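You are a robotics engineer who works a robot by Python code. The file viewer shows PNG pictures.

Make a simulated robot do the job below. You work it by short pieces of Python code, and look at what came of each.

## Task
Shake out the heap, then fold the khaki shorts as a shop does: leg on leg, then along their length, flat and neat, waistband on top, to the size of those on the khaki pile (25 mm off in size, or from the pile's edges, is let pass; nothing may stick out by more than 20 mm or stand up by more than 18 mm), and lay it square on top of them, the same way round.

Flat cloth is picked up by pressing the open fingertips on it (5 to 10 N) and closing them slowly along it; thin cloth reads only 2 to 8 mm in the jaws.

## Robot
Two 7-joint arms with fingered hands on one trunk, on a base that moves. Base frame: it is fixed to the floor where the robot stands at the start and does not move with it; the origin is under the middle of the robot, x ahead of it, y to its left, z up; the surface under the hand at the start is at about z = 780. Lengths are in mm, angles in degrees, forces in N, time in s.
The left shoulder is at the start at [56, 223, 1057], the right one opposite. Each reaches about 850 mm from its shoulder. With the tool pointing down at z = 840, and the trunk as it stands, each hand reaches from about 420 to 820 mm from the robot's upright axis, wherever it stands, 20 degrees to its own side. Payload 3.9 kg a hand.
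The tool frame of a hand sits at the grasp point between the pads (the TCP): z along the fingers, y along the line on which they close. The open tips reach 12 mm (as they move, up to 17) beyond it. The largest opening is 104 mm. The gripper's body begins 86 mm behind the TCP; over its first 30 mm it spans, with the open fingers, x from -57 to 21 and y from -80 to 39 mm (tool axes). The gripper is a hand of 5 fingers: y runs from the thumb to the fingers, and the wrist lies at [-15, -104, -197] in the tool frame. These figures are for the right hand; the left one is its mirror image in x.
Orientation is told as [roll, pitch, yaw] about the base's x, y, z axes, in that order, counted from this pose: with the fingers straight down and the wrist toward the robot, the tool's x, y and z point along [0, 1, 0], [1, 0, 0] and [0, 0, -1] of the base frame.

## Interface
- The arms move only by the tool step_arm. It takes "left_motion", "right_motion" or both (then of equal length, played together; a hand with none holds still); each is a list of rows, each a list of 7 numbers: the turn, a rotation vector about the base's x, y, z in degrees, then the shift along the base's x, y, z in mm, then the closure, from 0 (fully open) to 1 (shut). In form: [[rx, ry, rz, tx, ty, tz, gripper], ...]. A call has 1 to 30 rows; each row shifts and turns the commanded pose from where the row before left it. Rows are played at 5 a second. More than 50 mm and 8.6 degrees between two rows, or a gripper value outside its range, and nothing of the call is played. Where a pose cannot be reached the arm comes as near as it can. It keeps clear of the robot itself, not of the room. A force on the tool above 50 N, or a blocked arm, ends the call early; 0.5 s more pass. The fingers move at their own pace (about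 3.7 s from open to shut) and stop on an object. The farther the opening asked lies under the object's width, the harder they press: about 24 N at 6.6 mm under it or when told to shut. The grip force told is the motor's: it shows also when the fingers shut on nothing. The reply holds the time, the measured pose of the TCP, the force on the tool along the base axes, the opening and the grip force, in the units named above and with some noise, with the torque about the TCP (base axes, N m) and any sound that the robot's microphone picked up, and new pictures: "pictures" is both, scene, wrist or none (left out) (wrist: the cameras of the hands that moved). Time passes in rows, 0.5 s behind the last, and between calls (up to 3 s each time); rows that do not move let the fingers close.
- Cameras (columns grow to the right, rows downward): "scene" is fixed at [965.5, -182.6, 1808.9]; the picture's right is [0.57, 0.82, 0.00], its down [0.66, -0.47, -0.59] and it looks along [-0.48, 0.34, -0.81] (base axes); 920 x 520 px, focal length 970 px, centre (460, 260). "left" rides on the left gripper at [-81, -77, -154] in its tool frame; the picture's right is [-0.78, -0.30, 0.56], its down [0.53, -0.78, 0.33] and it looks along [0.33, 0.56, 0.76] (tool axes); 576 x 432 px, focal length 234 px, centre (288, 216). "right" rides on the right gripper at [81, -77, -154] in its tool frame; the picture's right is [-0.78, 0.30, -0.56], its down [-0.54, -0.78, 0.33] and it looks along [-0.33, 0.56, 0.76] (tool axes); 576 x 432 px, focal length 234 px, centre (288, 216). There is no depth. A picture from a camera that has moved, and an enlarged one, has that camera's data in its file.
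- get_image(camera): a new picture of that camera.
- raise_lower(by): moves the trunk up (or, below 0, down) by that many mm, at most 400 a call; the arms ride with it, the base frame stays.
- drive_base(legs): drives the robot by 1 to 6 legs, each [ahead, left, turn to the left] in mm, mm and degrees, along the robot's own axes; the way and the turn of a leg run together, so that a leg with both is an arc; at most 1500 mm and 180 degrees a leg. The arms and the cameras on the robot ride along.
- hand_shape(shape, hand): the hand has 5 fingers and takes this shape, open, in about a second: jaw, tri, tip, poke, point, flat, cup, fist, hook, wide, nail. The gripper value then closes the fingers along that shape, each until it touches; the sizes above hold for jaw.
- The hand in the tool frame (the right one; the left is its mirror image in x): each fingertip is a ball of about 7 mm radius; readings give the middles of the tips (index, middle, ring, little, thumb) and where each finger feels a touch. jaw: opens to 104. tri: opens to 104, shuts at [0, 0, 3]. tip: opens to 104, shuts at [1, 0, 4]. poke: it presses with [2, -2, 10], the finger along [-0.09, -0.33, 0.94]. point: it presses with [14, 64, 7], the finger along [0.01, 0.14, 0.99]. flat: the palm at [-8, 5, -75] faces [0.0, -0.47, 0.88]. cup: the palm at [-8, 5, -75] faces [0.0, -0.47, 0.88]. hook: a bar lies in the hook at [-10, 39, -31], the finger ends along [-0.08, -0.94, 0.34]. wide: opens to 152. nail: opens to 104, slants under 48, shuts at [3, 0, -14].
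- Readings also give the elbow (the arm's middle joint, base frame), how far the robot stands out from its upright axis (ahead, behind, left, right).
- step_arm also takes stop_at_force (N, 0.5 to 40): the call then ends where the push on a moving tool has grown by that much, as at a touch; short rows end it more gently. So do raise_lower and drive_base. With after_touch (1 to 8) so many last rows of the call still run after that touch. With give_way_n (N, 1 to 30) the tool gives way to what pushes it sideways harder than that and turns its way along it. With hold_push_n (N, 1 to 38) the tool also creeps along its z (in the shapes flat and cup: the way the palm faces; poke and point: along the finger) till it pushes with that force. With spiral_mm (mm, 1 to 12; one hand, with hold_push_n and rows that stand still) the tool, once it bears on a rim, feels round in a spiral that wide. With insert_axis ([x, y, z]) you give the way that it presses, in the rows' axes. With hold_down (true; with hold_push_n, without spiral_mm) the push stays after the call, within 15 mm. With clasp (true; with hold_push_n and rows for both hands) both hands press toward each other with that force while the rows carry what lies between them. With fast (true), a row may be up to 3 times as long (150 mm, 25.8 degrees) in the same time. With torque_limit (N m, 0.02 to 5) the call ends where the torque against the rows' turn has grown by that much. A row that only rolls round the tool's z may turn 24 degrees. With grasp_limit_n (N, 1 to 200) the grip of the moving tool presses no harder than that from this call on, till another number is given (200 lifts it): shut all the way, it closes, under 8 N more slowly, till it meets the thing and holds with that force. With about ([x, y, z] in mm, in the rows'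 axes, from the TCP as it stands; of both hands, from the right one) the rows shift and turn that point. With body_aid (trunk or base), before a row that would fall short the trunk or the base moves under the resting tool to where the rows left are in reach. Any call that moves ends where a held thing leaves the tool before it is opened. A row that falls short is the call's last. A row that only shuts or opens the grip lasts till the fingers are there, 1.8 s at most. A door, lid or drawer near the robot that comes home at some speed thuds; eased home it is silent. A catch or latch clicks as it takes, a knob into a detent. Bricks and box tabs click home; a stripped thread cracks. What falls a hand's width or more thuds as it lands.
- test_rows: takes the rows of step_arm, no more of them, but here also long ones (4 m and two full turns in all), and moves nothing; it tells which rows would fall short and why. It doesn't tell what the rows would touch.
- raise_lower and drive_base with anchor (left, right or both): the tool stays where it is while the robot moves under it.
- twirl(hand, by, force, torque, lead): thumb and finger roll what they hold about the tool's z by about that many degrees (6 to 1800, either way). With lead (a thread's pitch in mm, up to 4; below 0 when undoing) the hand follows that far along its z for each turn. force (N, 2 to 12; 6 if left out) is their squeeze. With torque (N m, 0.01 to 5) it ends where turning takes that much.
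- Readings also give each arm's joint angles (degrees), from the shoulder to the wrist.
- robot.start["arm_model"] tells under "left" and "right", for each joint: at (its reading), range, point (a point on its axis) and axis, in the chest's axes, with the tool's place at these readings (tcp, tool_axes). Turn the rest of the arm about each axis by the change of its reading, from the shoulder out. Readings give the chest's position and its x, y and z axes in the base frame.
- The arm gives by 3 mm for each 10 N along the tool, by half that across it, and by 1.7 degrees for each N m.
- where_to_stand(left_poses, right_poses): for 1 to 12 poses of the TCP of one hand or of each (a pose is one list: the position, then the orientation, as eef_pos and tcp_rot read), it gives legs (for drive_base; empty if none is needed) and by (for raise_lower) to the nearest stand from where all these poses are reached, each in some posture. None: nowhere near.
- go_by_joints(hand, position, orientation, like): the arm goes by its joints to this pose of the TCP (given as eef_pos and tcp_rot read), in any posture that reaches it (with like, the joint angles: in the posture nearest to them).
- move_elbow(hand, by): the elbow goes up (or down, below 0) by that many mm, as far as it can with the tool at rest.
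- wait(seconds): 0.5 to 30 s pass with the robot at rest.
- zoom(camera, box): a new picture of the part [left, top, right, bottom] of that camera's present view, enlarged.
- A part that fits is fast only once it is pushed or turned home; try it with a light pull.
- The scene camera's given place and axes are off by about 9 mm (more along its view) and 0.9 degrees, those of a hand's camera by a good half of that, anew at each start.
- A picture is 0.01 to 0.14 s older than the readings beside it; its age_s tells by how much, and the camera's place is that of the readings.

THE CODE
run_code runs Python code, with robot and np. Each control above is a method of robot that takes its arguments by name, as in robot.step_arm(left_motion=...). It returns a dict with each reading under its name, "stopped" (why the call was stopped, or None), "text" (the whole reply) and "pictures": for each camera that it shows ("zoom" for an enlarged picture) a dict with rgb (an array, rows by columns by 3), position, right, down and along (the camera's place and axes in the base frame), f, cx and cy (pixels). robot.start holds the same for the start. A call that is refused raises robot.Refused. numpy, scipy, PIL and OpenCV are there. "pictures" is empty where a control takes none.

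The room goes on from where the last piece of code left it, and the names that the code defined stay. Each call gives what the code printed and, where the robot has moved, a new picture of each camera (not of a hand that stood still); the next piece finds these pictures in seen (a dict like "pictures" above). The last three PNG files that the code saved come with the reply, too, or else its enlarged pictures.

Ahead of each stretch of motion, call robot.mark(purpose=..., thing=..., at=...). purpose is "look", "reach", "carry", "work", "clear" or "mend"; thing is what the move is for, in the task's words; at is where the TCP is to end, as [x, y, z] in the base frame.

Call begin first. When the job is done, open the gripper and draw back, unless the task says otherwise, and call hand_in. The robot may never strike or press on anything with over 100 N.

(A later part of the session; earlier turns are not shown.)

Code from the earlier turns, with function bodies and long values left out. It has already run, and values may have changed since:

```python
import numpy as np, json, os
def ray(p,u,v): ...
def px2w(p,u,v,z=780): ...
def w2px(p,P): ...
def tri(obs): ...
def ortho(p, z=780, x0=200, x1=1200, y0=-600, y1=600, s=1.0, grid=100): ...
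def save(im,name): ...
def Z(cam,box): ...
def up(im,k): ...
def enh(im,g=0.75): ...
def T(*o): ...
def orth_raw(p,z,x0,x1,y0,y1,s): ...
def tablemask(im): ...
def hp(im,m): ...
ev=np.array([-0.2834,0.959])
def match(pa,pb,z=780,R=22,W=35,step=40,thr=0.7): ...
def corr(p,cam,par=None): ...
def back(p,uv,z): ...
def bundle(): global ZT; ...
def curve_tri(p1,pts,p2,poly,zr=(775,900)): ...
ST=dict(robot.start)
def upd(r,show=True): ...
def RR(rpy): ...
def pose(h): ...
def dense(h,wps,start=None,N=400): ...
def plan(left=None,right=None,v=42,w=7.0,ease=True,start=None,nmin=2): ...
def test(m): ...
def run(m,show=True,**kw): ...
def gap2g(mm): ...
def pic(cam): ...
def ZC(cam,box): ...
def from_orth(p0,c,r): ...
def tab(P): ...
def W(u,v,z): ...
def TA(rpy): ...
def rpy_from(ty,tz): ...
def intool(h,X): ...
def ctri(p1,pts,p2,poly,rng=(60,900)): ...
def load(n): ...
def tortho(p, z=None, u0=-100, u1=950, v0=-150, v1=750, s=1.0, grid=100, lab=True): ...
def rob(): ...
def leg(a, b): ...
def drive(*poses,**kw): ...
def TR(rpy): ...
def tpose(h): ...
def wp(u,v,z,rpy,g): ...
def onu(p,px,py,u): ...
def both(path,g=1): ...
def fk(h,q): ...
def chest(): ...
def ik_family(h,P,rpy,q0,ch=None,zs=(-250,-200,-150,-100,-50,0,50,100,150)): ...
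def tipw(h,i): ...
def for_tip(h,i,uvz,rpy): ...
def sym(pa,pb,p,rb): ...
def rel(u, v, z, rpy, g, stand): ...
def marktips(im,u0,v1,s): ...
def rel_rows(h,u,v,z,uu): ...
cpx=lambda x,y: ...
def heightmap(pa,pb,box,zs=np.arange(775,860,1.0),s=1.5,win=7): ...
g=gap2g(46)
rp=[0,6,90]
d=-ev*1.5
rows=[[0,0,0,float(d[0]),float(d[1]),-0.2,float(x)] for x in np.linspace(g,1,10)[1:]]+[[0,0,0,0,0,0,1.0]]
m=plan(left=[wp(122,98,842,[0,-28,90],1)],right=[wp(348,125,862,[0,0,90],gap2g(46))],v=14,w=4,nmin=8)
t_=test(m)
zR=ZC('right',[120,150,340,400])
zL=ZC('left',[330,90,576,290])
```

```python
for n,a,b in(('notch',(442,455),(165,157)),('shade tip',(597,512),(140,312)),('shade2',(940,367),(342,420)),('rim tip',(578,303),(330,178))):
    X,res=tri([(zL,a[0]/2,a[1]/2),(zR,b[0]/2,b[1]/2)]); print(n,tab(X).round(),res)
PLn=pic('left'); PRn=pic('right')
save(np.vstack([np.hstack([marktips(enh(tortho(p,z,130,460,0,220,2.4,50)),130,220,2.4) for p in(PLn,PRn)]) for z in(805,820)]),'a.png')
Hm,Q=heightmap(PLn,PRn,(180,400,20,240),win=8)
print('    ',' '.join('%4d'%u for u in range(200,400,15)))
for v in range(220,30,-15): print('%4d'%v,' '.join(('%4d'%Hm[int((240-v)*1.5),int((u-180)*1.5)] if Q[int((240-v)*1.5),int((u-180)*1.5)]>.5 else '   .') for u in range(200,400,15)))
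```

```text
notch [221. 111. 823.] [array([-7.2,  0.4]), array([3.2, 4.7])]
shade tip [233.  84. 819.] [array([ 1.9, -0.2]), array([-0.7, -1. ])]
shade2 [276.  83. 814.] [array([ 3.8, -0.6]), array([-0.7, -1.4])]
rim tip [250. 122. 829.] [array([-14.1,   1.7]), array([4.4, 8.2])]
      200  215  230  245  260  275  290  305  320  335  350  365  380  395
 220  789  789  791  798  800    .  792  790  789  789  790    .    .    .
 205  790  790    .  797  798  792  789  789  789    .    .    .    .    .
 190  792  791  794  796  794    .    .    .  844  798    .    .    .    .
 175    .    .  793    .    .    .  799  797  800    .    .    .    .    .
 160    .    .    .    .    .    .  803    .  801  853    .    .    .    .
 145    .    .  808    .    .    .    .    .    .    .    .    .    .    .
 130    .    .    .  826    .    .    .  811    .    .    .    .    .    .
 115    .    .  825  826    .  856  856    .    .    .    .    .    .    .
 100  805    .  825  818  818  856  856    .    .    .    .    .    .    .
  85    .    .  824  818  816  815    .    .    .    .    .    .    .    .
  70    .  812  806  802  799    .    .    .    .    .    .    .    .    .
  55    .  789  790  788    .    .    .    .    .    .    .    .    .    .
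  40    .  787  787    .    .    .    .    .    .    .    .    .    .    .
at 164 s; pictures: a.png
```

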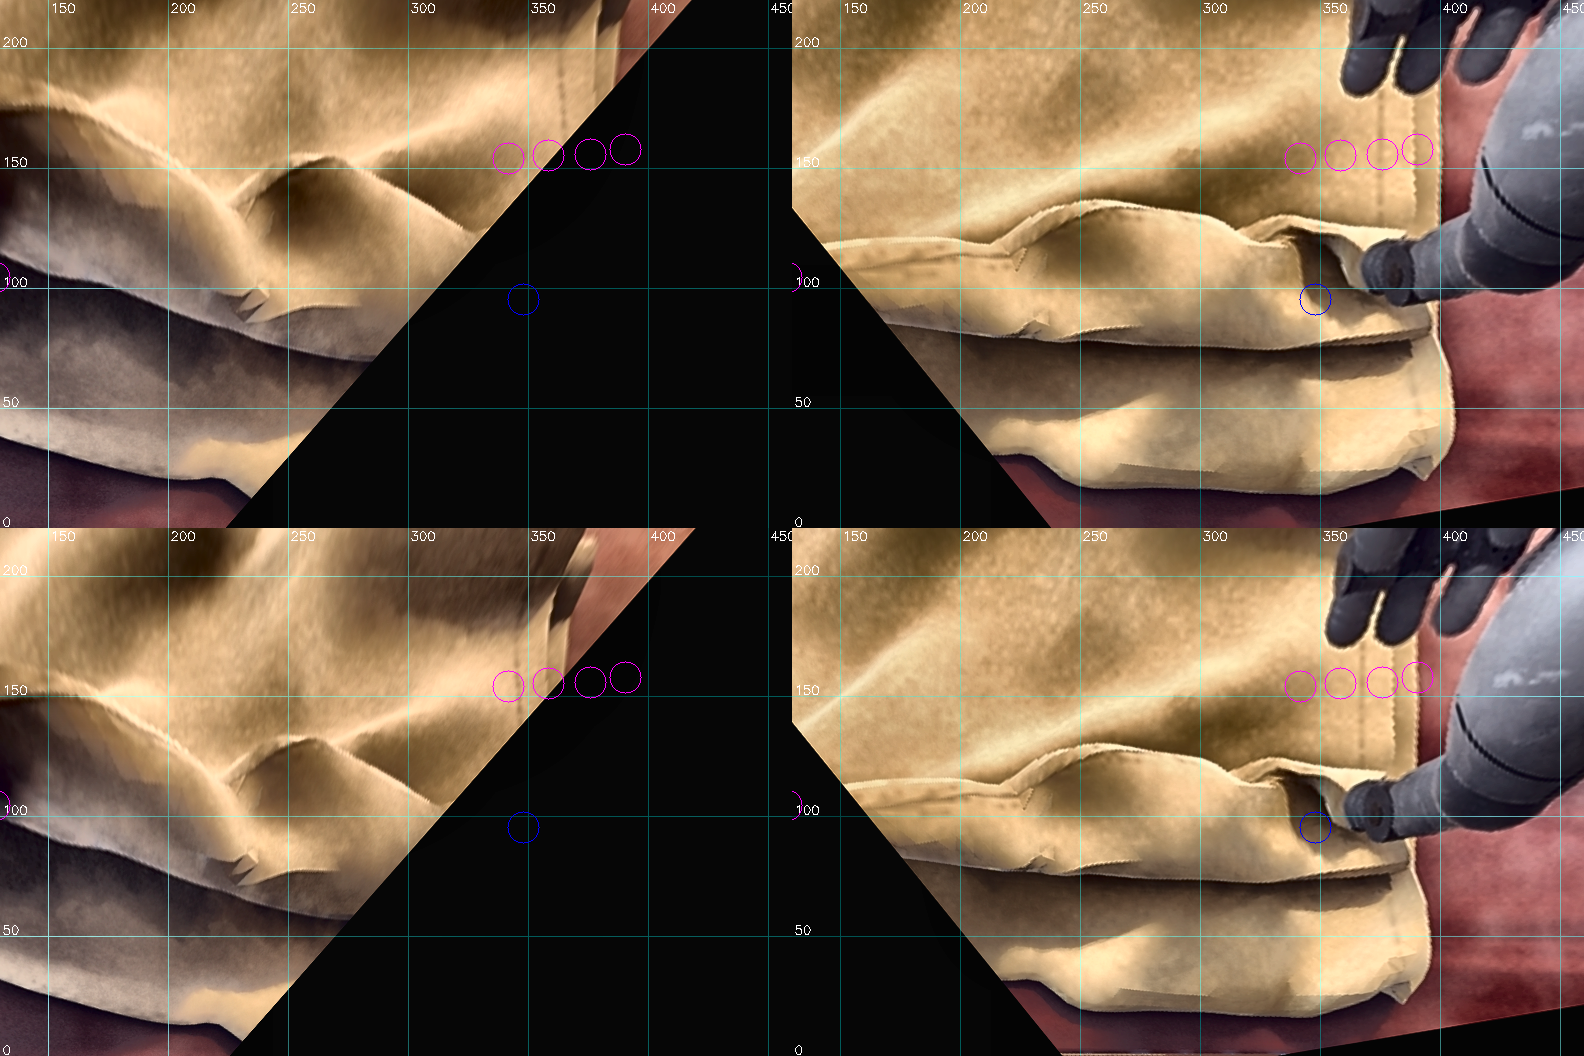

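```python
g=gap2g(44); rp=[0,8,90]
m=plan(right=[wp(300,117,845,rp,g),wp(290,117,807,rp,g)],v=22); t_=test(m); print(t_)
assert 'every row is in reach' in t_
robot.mark(purpose='mend',thing='folded-back outer seam of the khaki shorts',at=W(290,103,805).round().tolist())
r=run(m,show=False)
a=enh(Z('right',[195,170,375,340])['rgb'])
d=-ev*1.7
rows=[[0,0,0,float(d[0]),float(d[1]),-0.4,float(x)] for x in np.linspace(g,1,10)[1:]]+[[0,0,0,0,0,0,1.0]]
r=run({'right_motion':rows}); print(tpose('right'))
save(np.hstack([up(a,1.6),up(enh(Z('right',[195,170,375,340])['rgb']),1.6)]),'a.png')
save(up(enh(Z('left',[330,90,576,290])['rgb']),1.6),'b.png')
```

```text
{'every row is in reach': ''}
t 168.3 stopped: None
  left [500.3, -121.0, 842.2] [0.1, -28.0, 106.3] F [-1.1, 0.1, 0.3] gap 0.0 grip 24.3
  right [661.1, -69.1, 803.1] [-0.3, 8.0, 106.3] F [-0.8, 0.3, 0.0] gap 9.8 grip 24.3
   right joints allow a turn about the tool's z of : [90.0, -110.0]
(array([290.3, 101.5, 803.1]), array([-0.3,  8. , 89.8]))
at 168 s; pictures: scene, right, a.png, b.png
```

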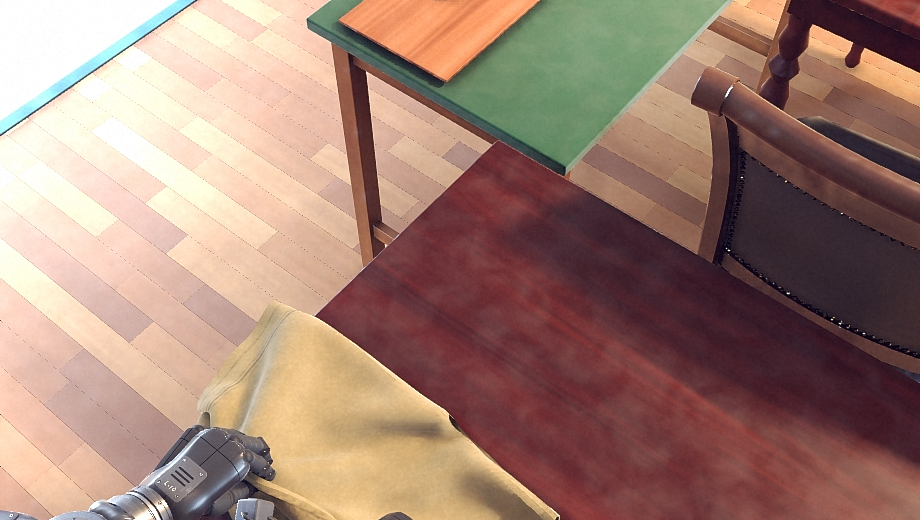

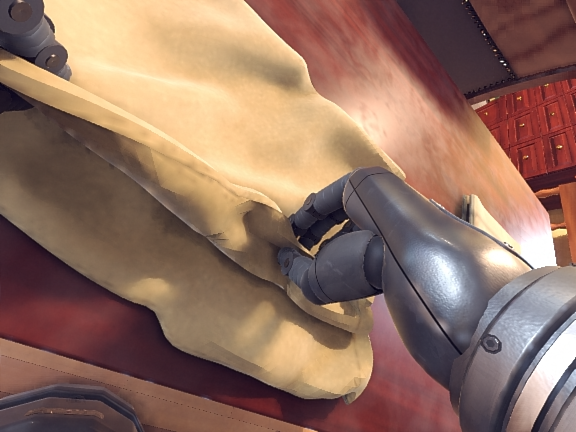

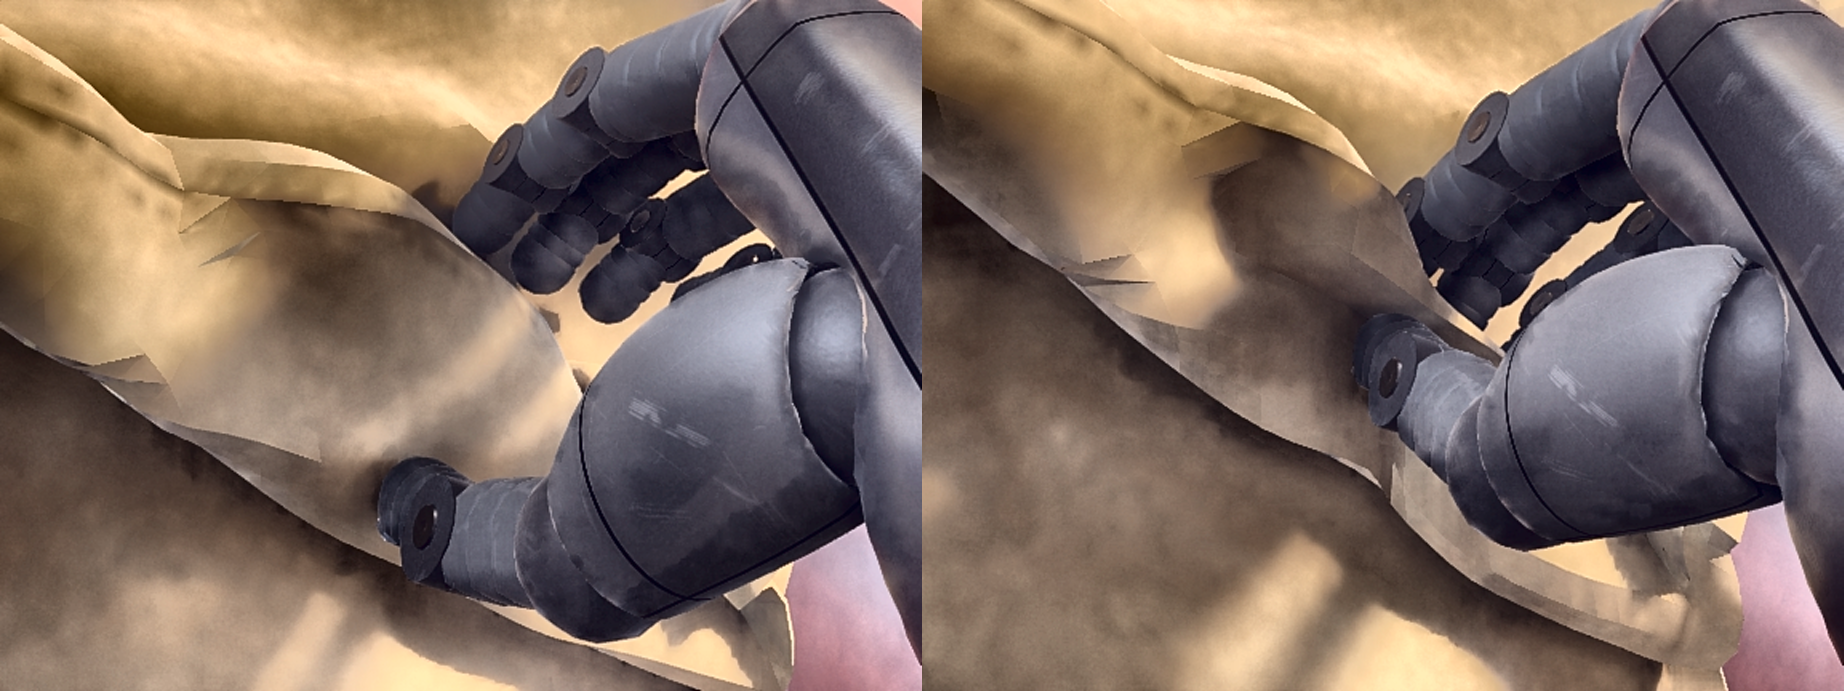

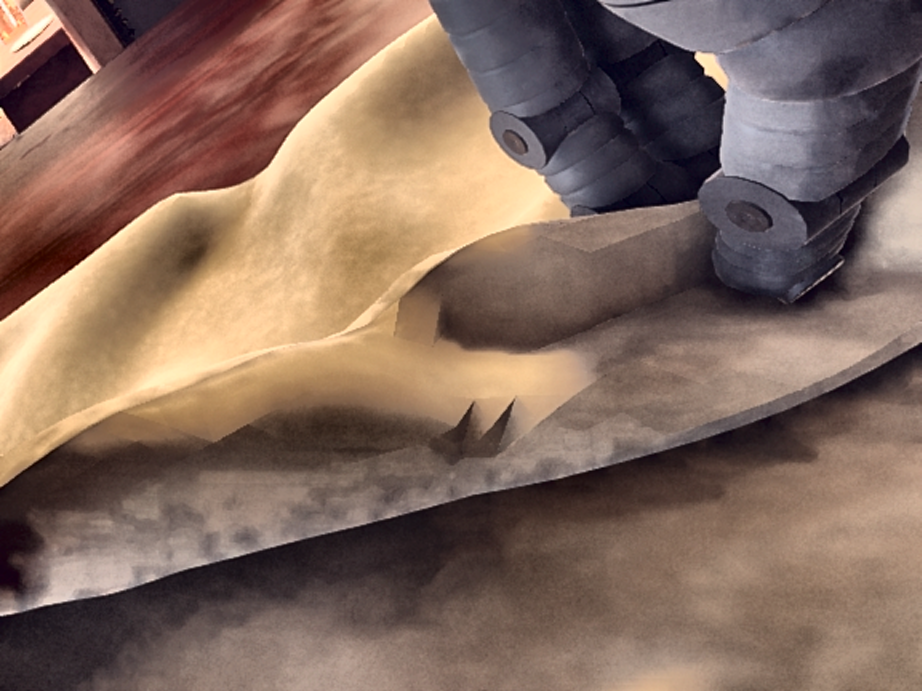

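```python
m=plan(left=[wp(122,97,838,[0,-34,84],1),wp(122,94,826,[0,-44,78],1),wp(122,90,813,[0,-50,76],1)],
       right=[wp(292,88,826,[0,-5,97],1),wp(294,58,829,[0,-28,106],1),wp(296,39,813,[0,-48,108],1)],v=14,w=4.5); t_=test(m); print(len(m['left_motion']),t_)
robot.mark(purpose='mend',thing='unfold the outer seam of the khaki shorts',at=W(296,39,813).round().tolist())
if 'every row is in reach' in t_: r=run(m)
print(tpose('left'),tpose('right'))
```

```text
15 {'every row is in reach': ''}
t 172.0 stopped: None
  left [502.9, -128.1, 813.5] [-0.1, -50.1, 92.6] F [-1.1, -0.9, 1.1] gap 0.0 grip 23.7
  right [683.8, -127.9, 812.7] [0.1, -47.7, 124.6] F [-1.4, 1.6, 0.9] gap 5.5 grip 23.7
   left joints allow a turn about the tool's z of : [310.0, -170.0]
   right joints allow a turn about the tool's z of : [120.0, -110.0]
(array([121.8,  89.8, 813.5]), array([ -0.1, -50.1,  76.1])) (array([295.4,  38.7, 812.7]), array([ 1.000e-01, -4.770e+01,  1.081e+02]))
at 172 s; pictures: scene, right, left
```

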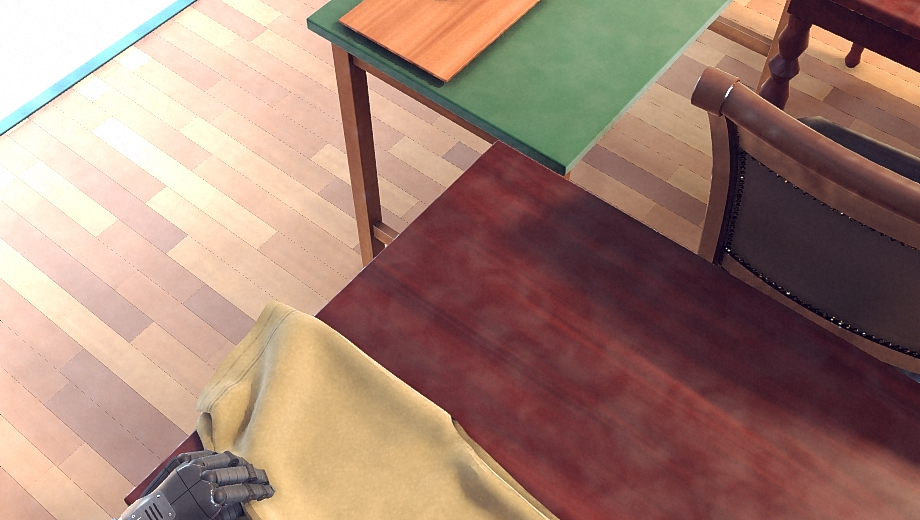

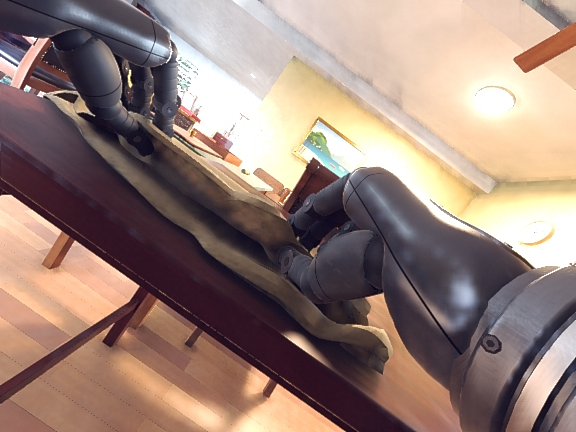

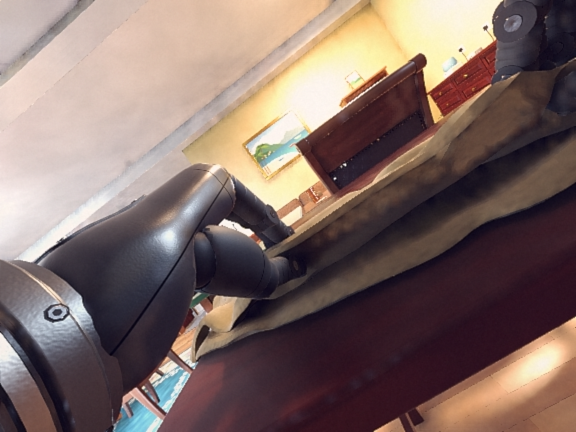

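```python
g=gap2g(32)
def shifted(h,along_y=0,du=0,dv=0,dz=0,rpy=None,g=1):
    p,r_=pose(h); return (p+TA(r_)[:,1]*along_y+W(du,dv,dz)-W(0,0,0), r_ if rpy is None else TR(rpy), g)
Lw=[shifted('left',13,g=g),shifted('left',13,-8,-55,5,g=g),wp(90,20,880,[0,-30,82],g),wp(40,80,985,[0,0,90],gap2g(55))]
Rw=[shifted('right',13,g=g),shifted('right',13,12,-48,7,g=g),wp(325,-5,880,[0,-28,100],g),wp(370,70,985,[0,0,90],gap2g(55))]
m1=plan(left=Lw[:1],right=Rw[:1],nmin=6,ease=False)
st={'left':Lw[0],'right':Rw[0]}
m2=plan(left=Lw[1:],right=Rw[1:],start=st,v=30,w=7)
m={k:m1[k]+m2[k] for k in m1}; t_=test(m); print(len(m['left_motion']),t_)
robot.mark(purpose='clear',thing='khaki shorts, folded leg on leg',at=W(370,70,985).round().tolist())
if 'every row is in reach' in t_:
    r=run(m); PL3=pic('left'); PR3=pic('right')
    save(np.hstack([tortho(p,795,-100,480,-40,380,1.6,50) for p in(PL3,PR3)]),'a.png')
```

```text
17 {'every row is in reach': ''}
t 176.2 stopped: None
  left [427.1, -159.8, 984.9] [-0.1, 0.1, 106.3] F [0.4, 0.3, -0.1] gap 53.7 grip 0.0
  right [747.4, -76.4, 985.3] [0.3, 0.0, 106.5] F [-0.5, 0.1, -0.2] gap 54.4 grip 0.2
   left joints allow a turn about the tool's z of : [100.0, -110.0]
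   right joints allow a turn about the tool's z of : [120.0, -140.0]
at 176 s; pictures: scene, right, left, a.png
```

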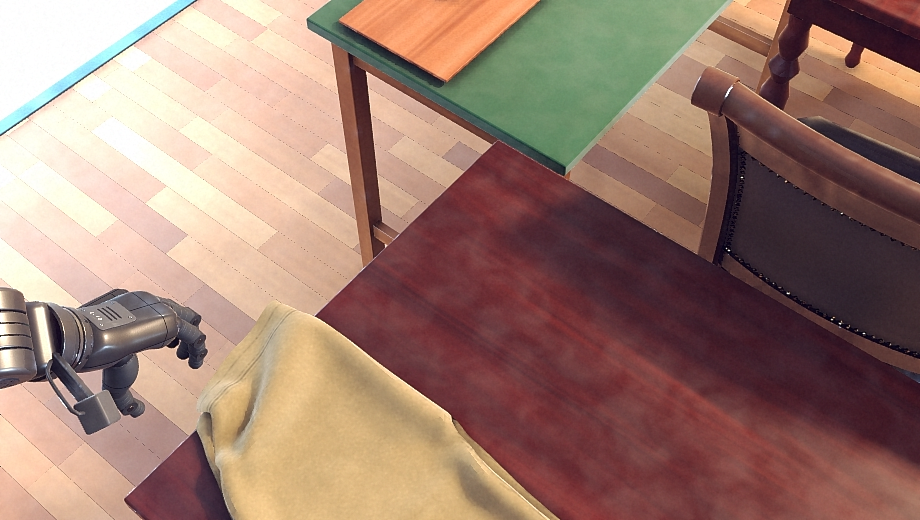

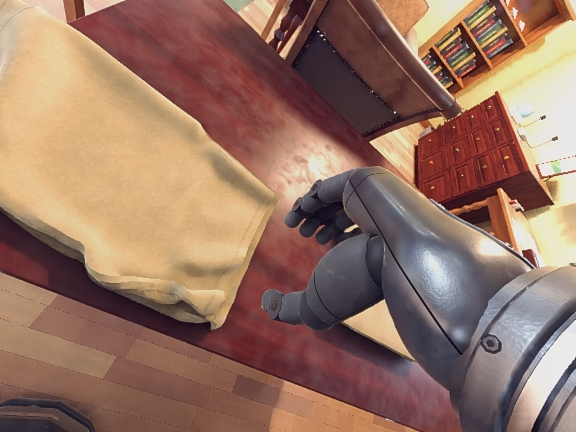

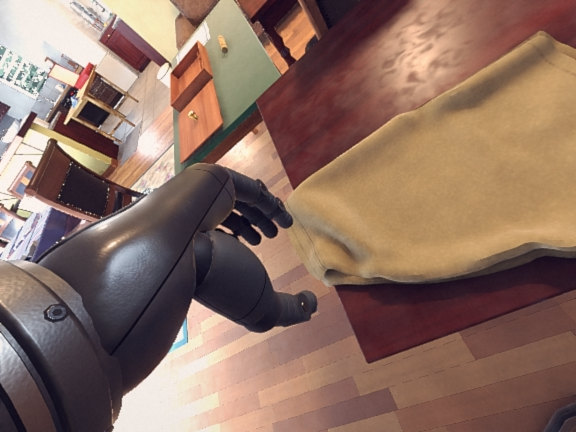

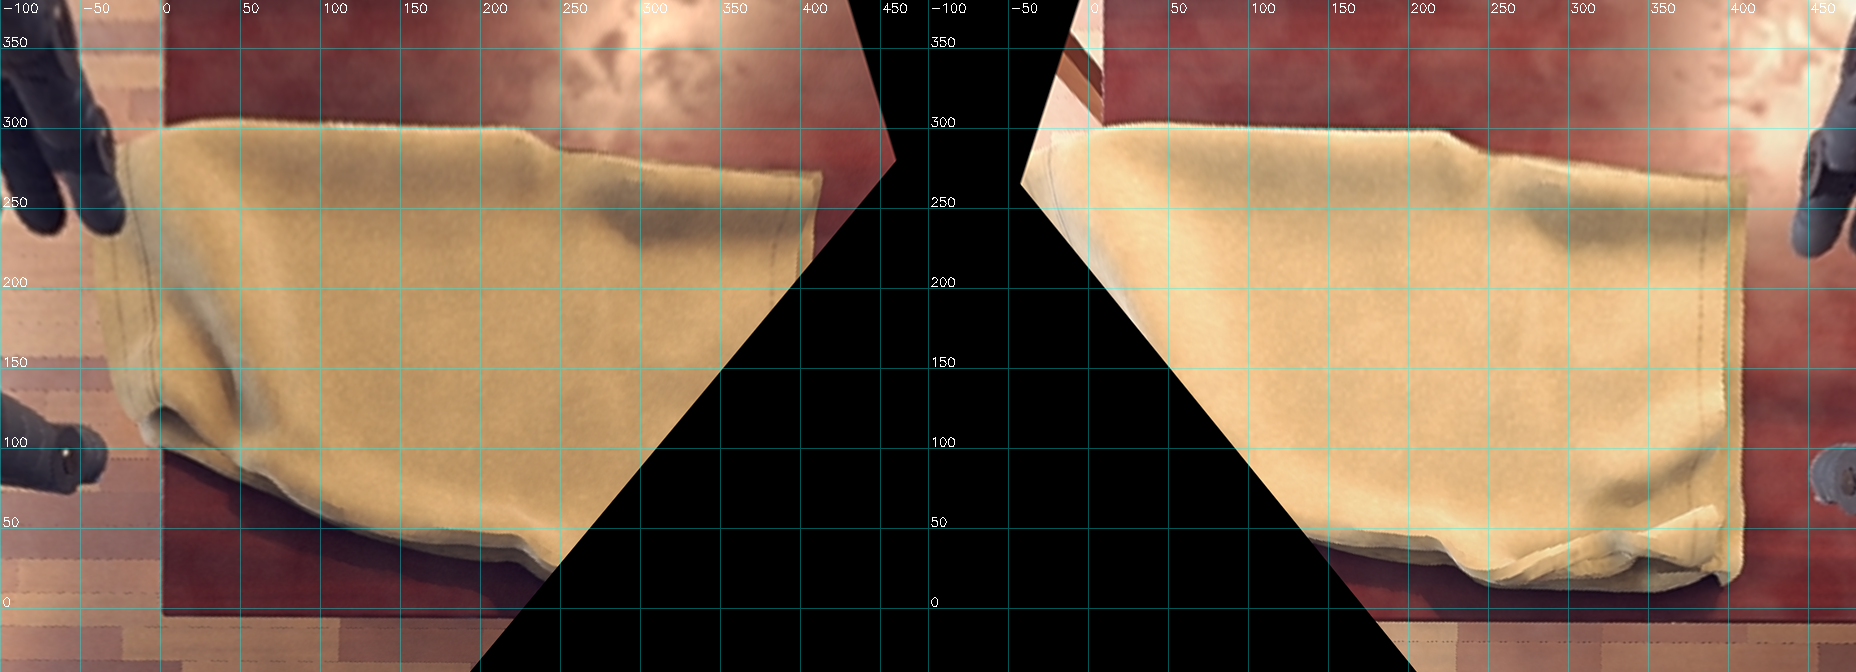

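```python
zB=ZC('right',[70,235,240,345]); zA=ZC('left',[280,185,420,305])
save(up(enh(zB['rgb']),2.2),'a.png'); save(up(enh(zA['rgb']),1.8),'b.png')
```

```text
at 176 s; pictures: a.png, b.png
```

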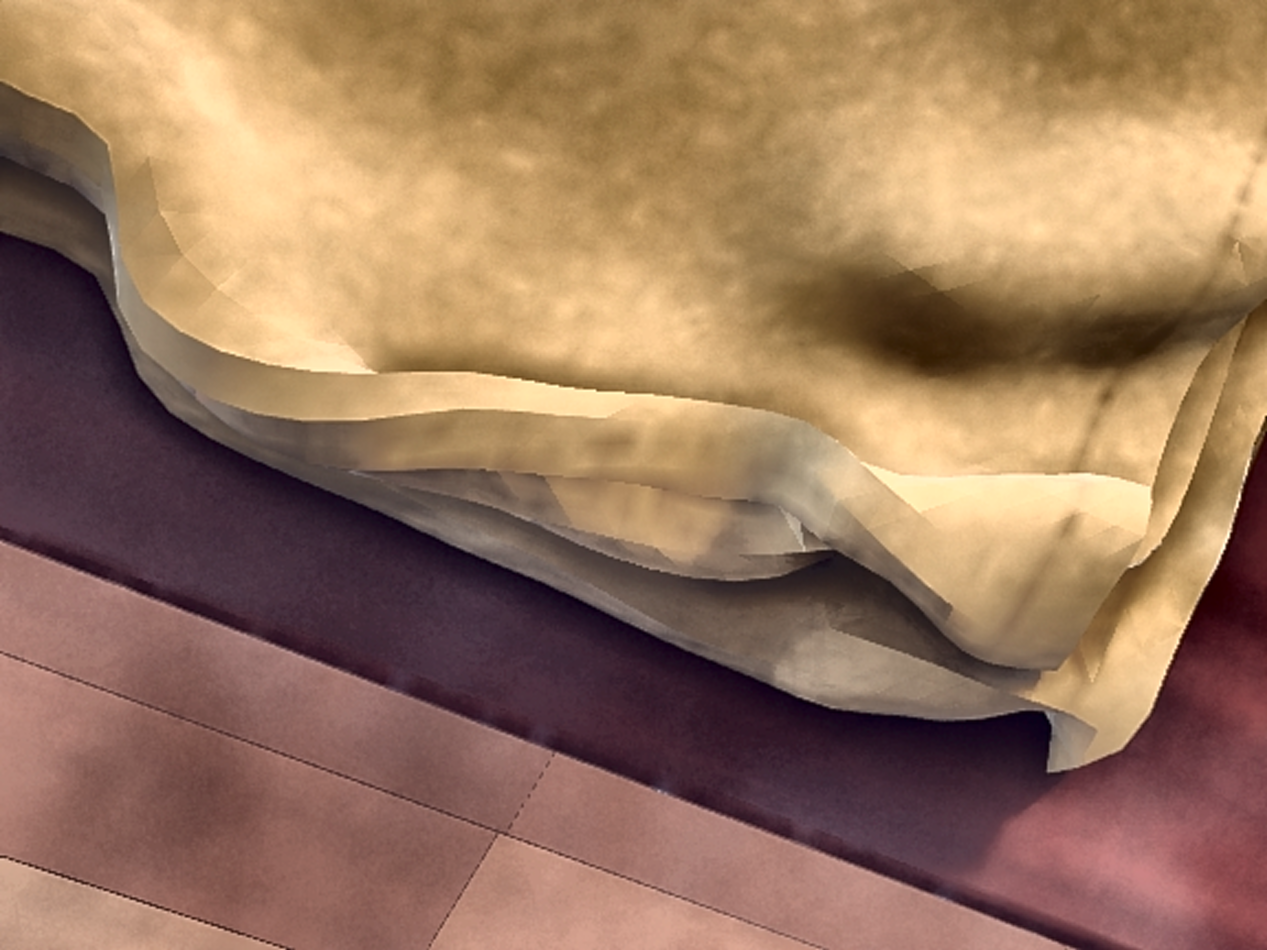

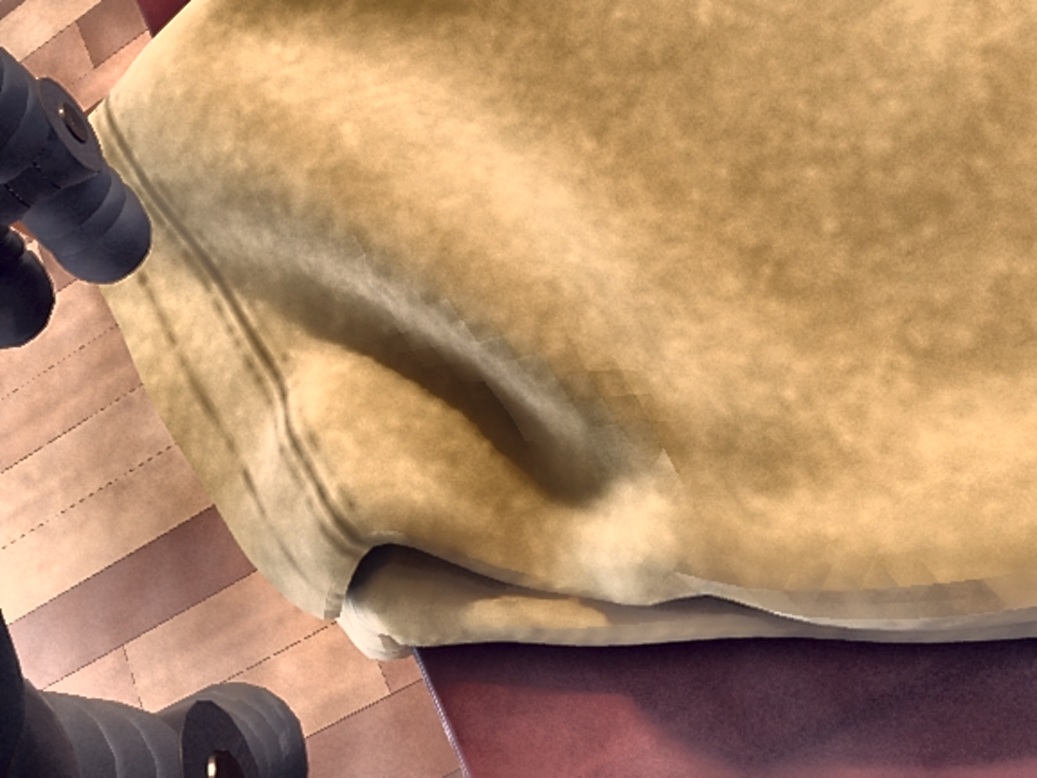

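```python
rp=[0,-35,135]
m=plan(right=[wp(432,-8,862,rp,gap2g(50))],v=36,w=6.5); t_=test(m); print(t_)
robot.mark(purpose='mend',thing='curled hem corner of the khaki shorts',at=W(380,35,815).round().tolist())
if 'every row is in reach' in t_:
    r=run(m); zB2=ZC('right',[165,180,325,320]); save(up(enh(zB2['rgb']),2.2),'a.png')
```

```text
{'every row is in reach': ''}
t 179.4 stopped: None
  left [428.1, -159.5, 985.3] [-0.1, 0.0, 106.3] F [0.1, 0.2, 0.0] gap 53.7 grip 0.0
  right [828.3, -133.8, 861.7] [-0.2, -35.2, 151.3] F [0.5, 0.7, 0.5] gap 50.7 grip 0.1
   right joints allow a turn about the tool's z of : [0.0, 0.0]
at 179 s; pictures: scene, right, a.png
```

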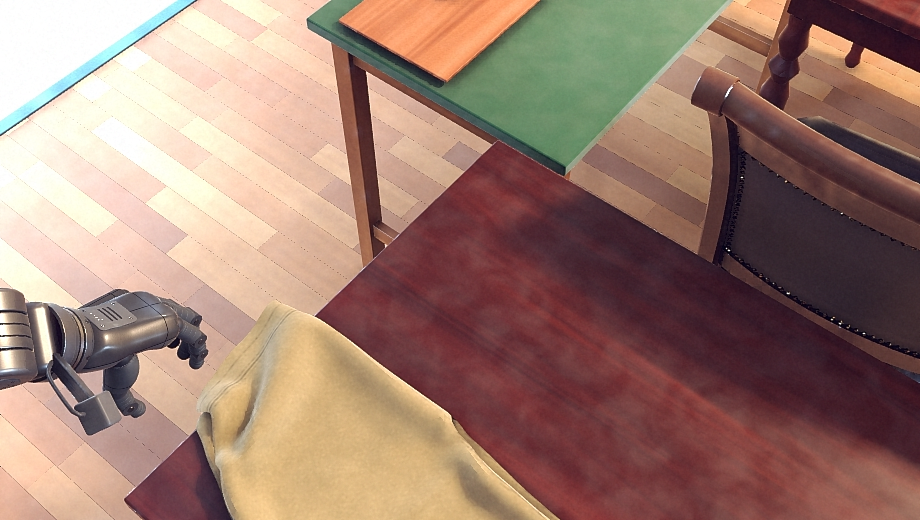

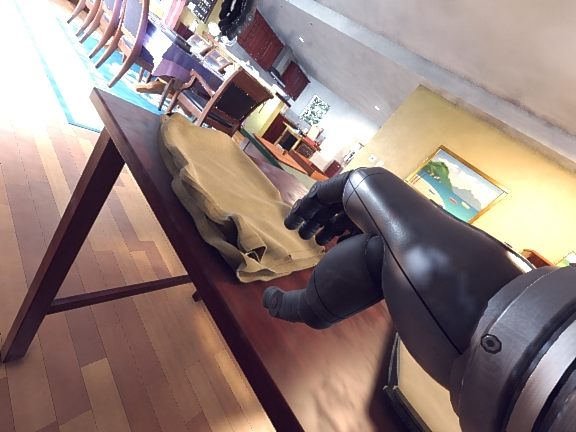

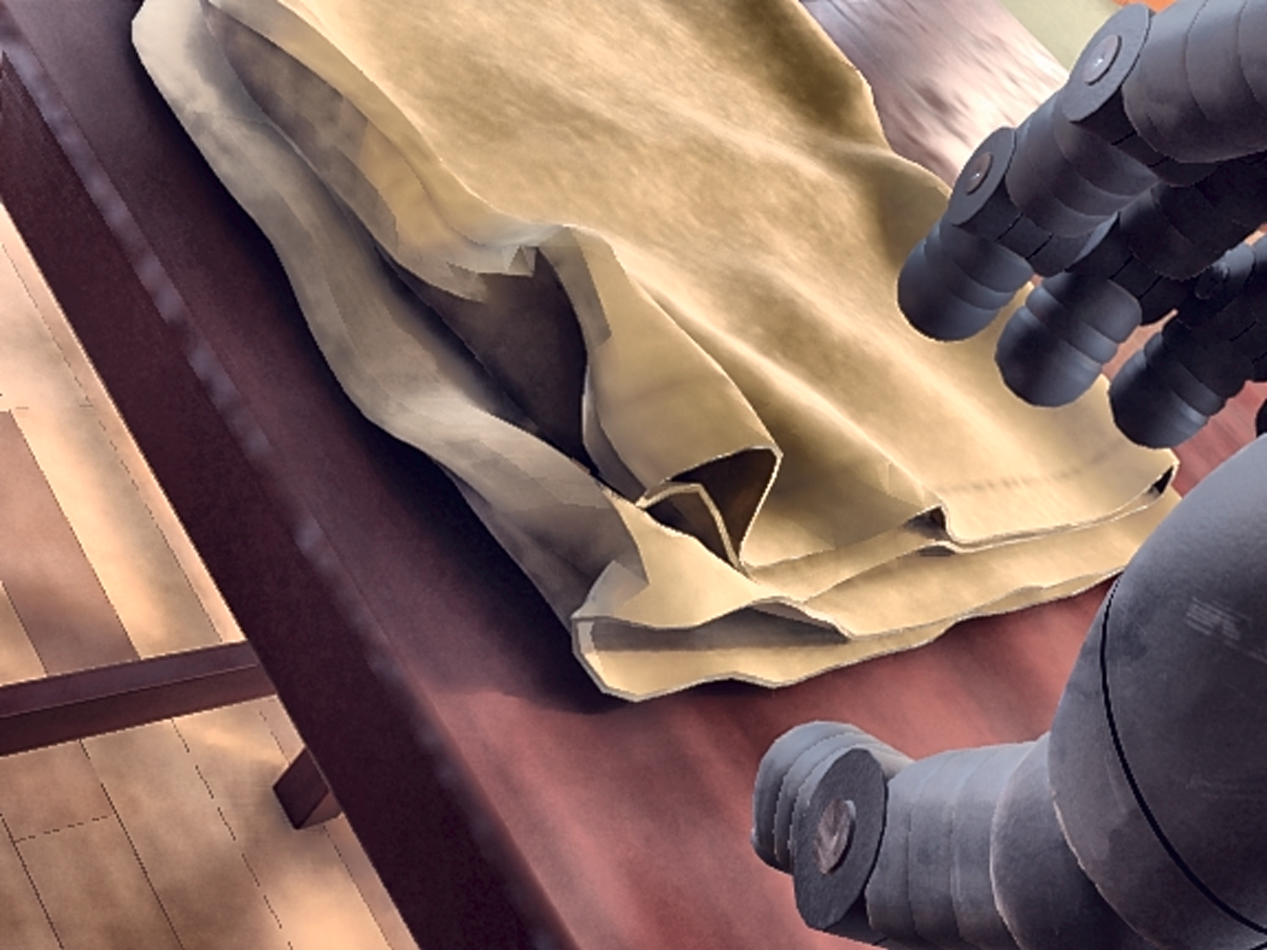

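```python
for n,a,b in(('tip',(640,503),(1055,670)),('ridge',(778,450),(1150,490)),('valley',(742,562),(1150,530)),('wave2',(943,505),(1237,245)),('seam top',(560,228),(800,425)),('pucker',(530,275),(803,545)),('low seam',(573,620),(1050,770)),('low hem',(635,700),(1127,748))):
    X,res=tri([(zB2,a[0]/2.2,a[1]/2.2),(zB,b[0]/2.2,b[1]/2.2)]); print(n,tab(X).round(),res)
print(ST['right_joint angles'])
```

```text
tip [387.  28. 806.] [array([-0.7, -0.2]), array([ 0.7, -0.2])]
ridge [386.  60. 814.] [array([0.7, 0.2]), array([-0.7,  0.1])]
valley [395.  57. 796.] [array([-1. , -0.4]), array([ 1. , -0.2])]
wave2 [391. 116. 802.] [array([-14.2,  -5.1]), array([15.6, -0.8])]
seam top [328.  46. 813.] [array([-3.6, -1.7]), array([ 4.6, -1.2])]
pucker [339.  31. 811.] [array([-5.7, -2.6]), array([ 7., -2.])]
low seam [398.  14. 793.] [array([-0.9, -0.3]), array([ 0.8, -0.2])]
low hem [411.  23. 788.] [array([-0.4, -0.1]), array([ 0.3, -0.1])]
[45.7, 83.7, -52.7, 128.2, 36.8, -10.9, 40.5]
at 179 s; pictures: none, as the robot has not moved
```

```python
rp=[0,-10,124]
m=plan(right=[wp(350,55,862,[0,-18,128],.85),wp(311,92,828,rp,.95),wp(316,84,806,rp,.95),wp(345,41,805,rp,.95),wp(378,-8,804,rp,.95),wp(405,-28,835,[0,-14,124],.95),wp(420,-15,900,[0,-14,120],.95)],v=20,w=5); t_=test(m); print(len(m['right_motion']),t_)
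robot.mark(purpose='mend',thing='smooth the hem corner of the khaki shorts',at=W(378,-8,804).round().tolist())
if 'every row is in reach' in t_:
    r=run(m); zB3=ZC('right',[110,170,310,340]); save(up(enh(zB3['rgb']),2.2),'a.png')
```

```text
22 {'every row is in reach': ''}
t 184.2 stopped: None
  left [427.9, -159.6, 985.2] [-0.1, 0.0, 106.3] F [0.2, 0.2, -0.1] gap 53.7 grip 0.0
  right [818.2, -145.2, 900.7] [0.2, -14.0, 136.7] F [0.2, 0.1, 0.2] gap 5.2 grip 0.1
   right joints allow a turn about the tool's z of : [120.0, -210.0]
at 184 s; pictures: scene, right, a.png
```

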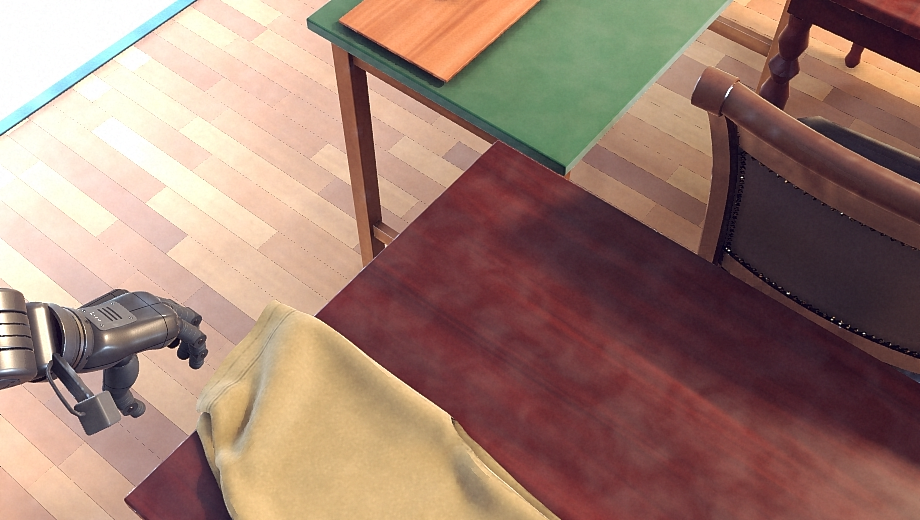

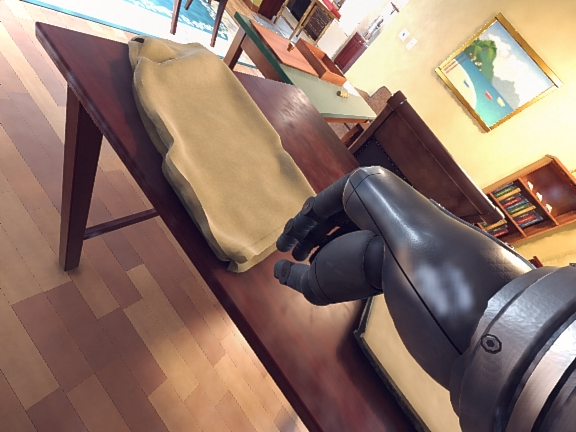

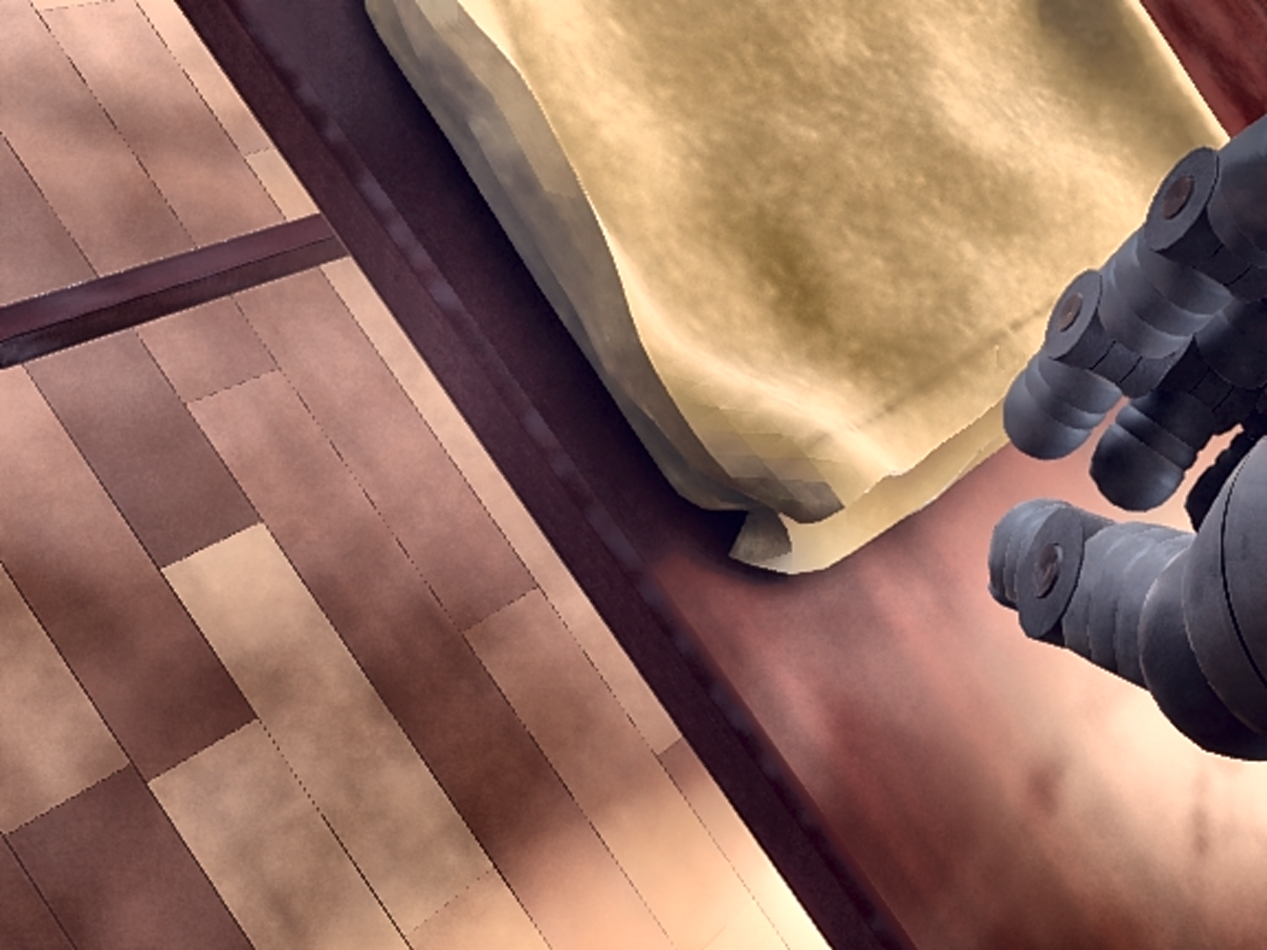

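```python
save(tortho(pic('right'),795,-100,480,-40,380,1.8,50),'a.png')
S2=(-565,205,0); g=gap2g(60)
m=plan(left=[rel(-75,300,925,[-20,-22,0],g,S2)],right=[rel(-75,110,925,[20,-22,0],g,S2)],v=34,w=6); t_=test(m); print(len(m['left_motion']),t_)
robot.mark(purpose='reach',thing='waistband of the khaki shorts',at=W(-22,133,785).round().tolist())
if 'every row is in reach' in t_:
    r=run(m,show=False); r=drive((-390,-350,48),S2); print(tpose('left'),tpose('right'))
```

```text
7 {'every row is in reach': ''}
legs [[-42.4, 706.7, -49.9], [67.8, 595.5, -48.0]]
t 193.6 stopped: None
  left [232.2, 14.3, 924.9] [-20.1, -21.7, 18.2] F [0.1, 0.7, 0.4] gap 58.3 grip 0.2
  right [292.3, -167.9, 924.2] [19.9, -21.7, 18.0] F [0.5, -0.2, 0.3] gap 59.5 grip 0.1
   cut short : leg 1
robot (table frame) [-587.1  195.3    1.6]
(array([-97.4, 303. , 924.9]), array([-20.1, -21.7,   1.7])) (array([-91.4, 111.3, 924.2]), array([ 19.9, -21.7,   1.5]))
at 194 s; pictures: scene, right, left, a.png
```

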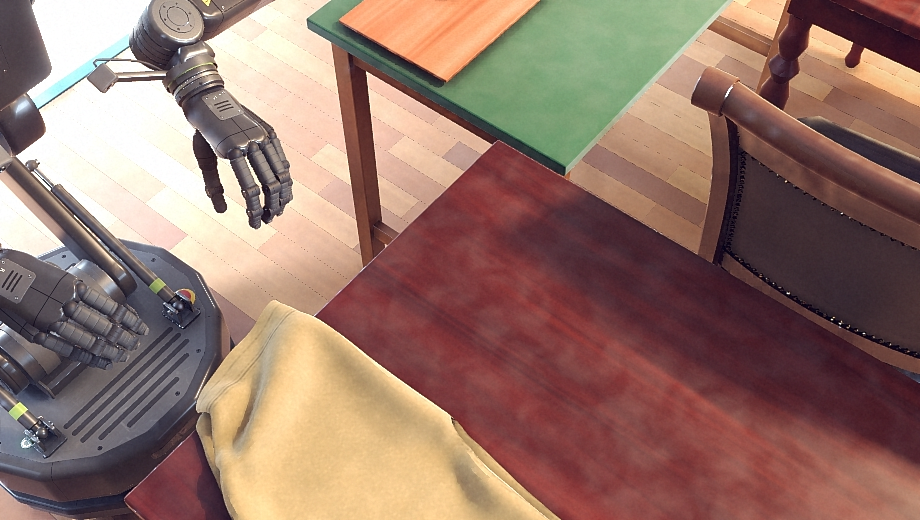

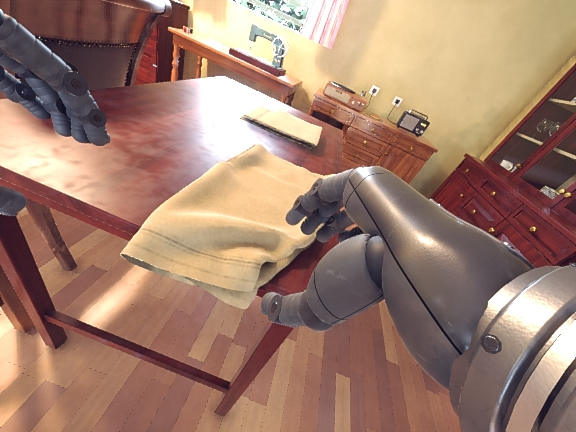

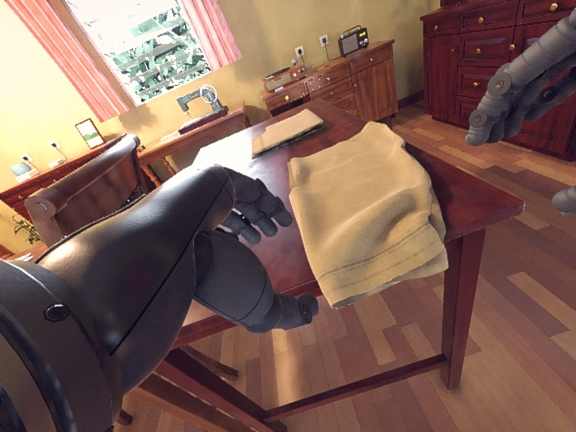

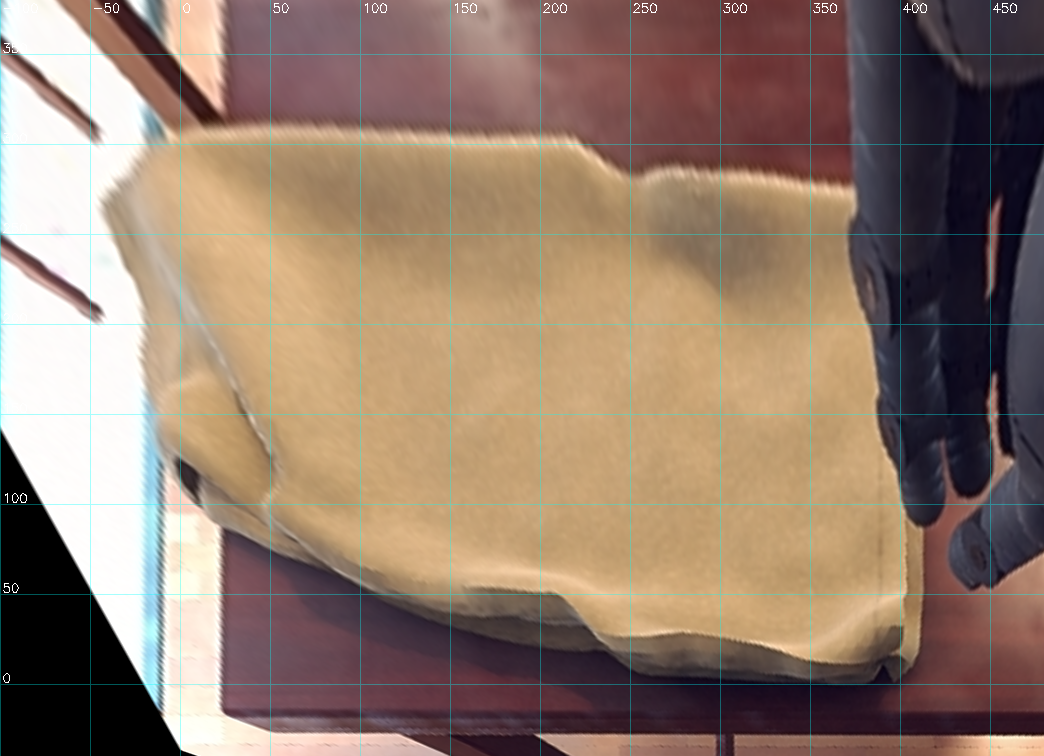

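```python
zL=ZC('left',[300,190,470,320]); zR=ZC('right',[110,190,290,320])
save(up(enh(zL['rgb']),2.2),'a.png'); save(up(enh(zR['rgb']),2.2),'b.png'); print(rob(),tpose('left'),tpose('right'))
```

```text
[-587.12254     195.29766       1.63673827] (array([-97.4, 303. , 924.9]), array([-20.1, -21.7,   1.7])) (array([-91.4, 111.3, 924.2]), array([ 19.9, -21.7,   1.5]))
at 194 s; pictures: a.png, b.png
```

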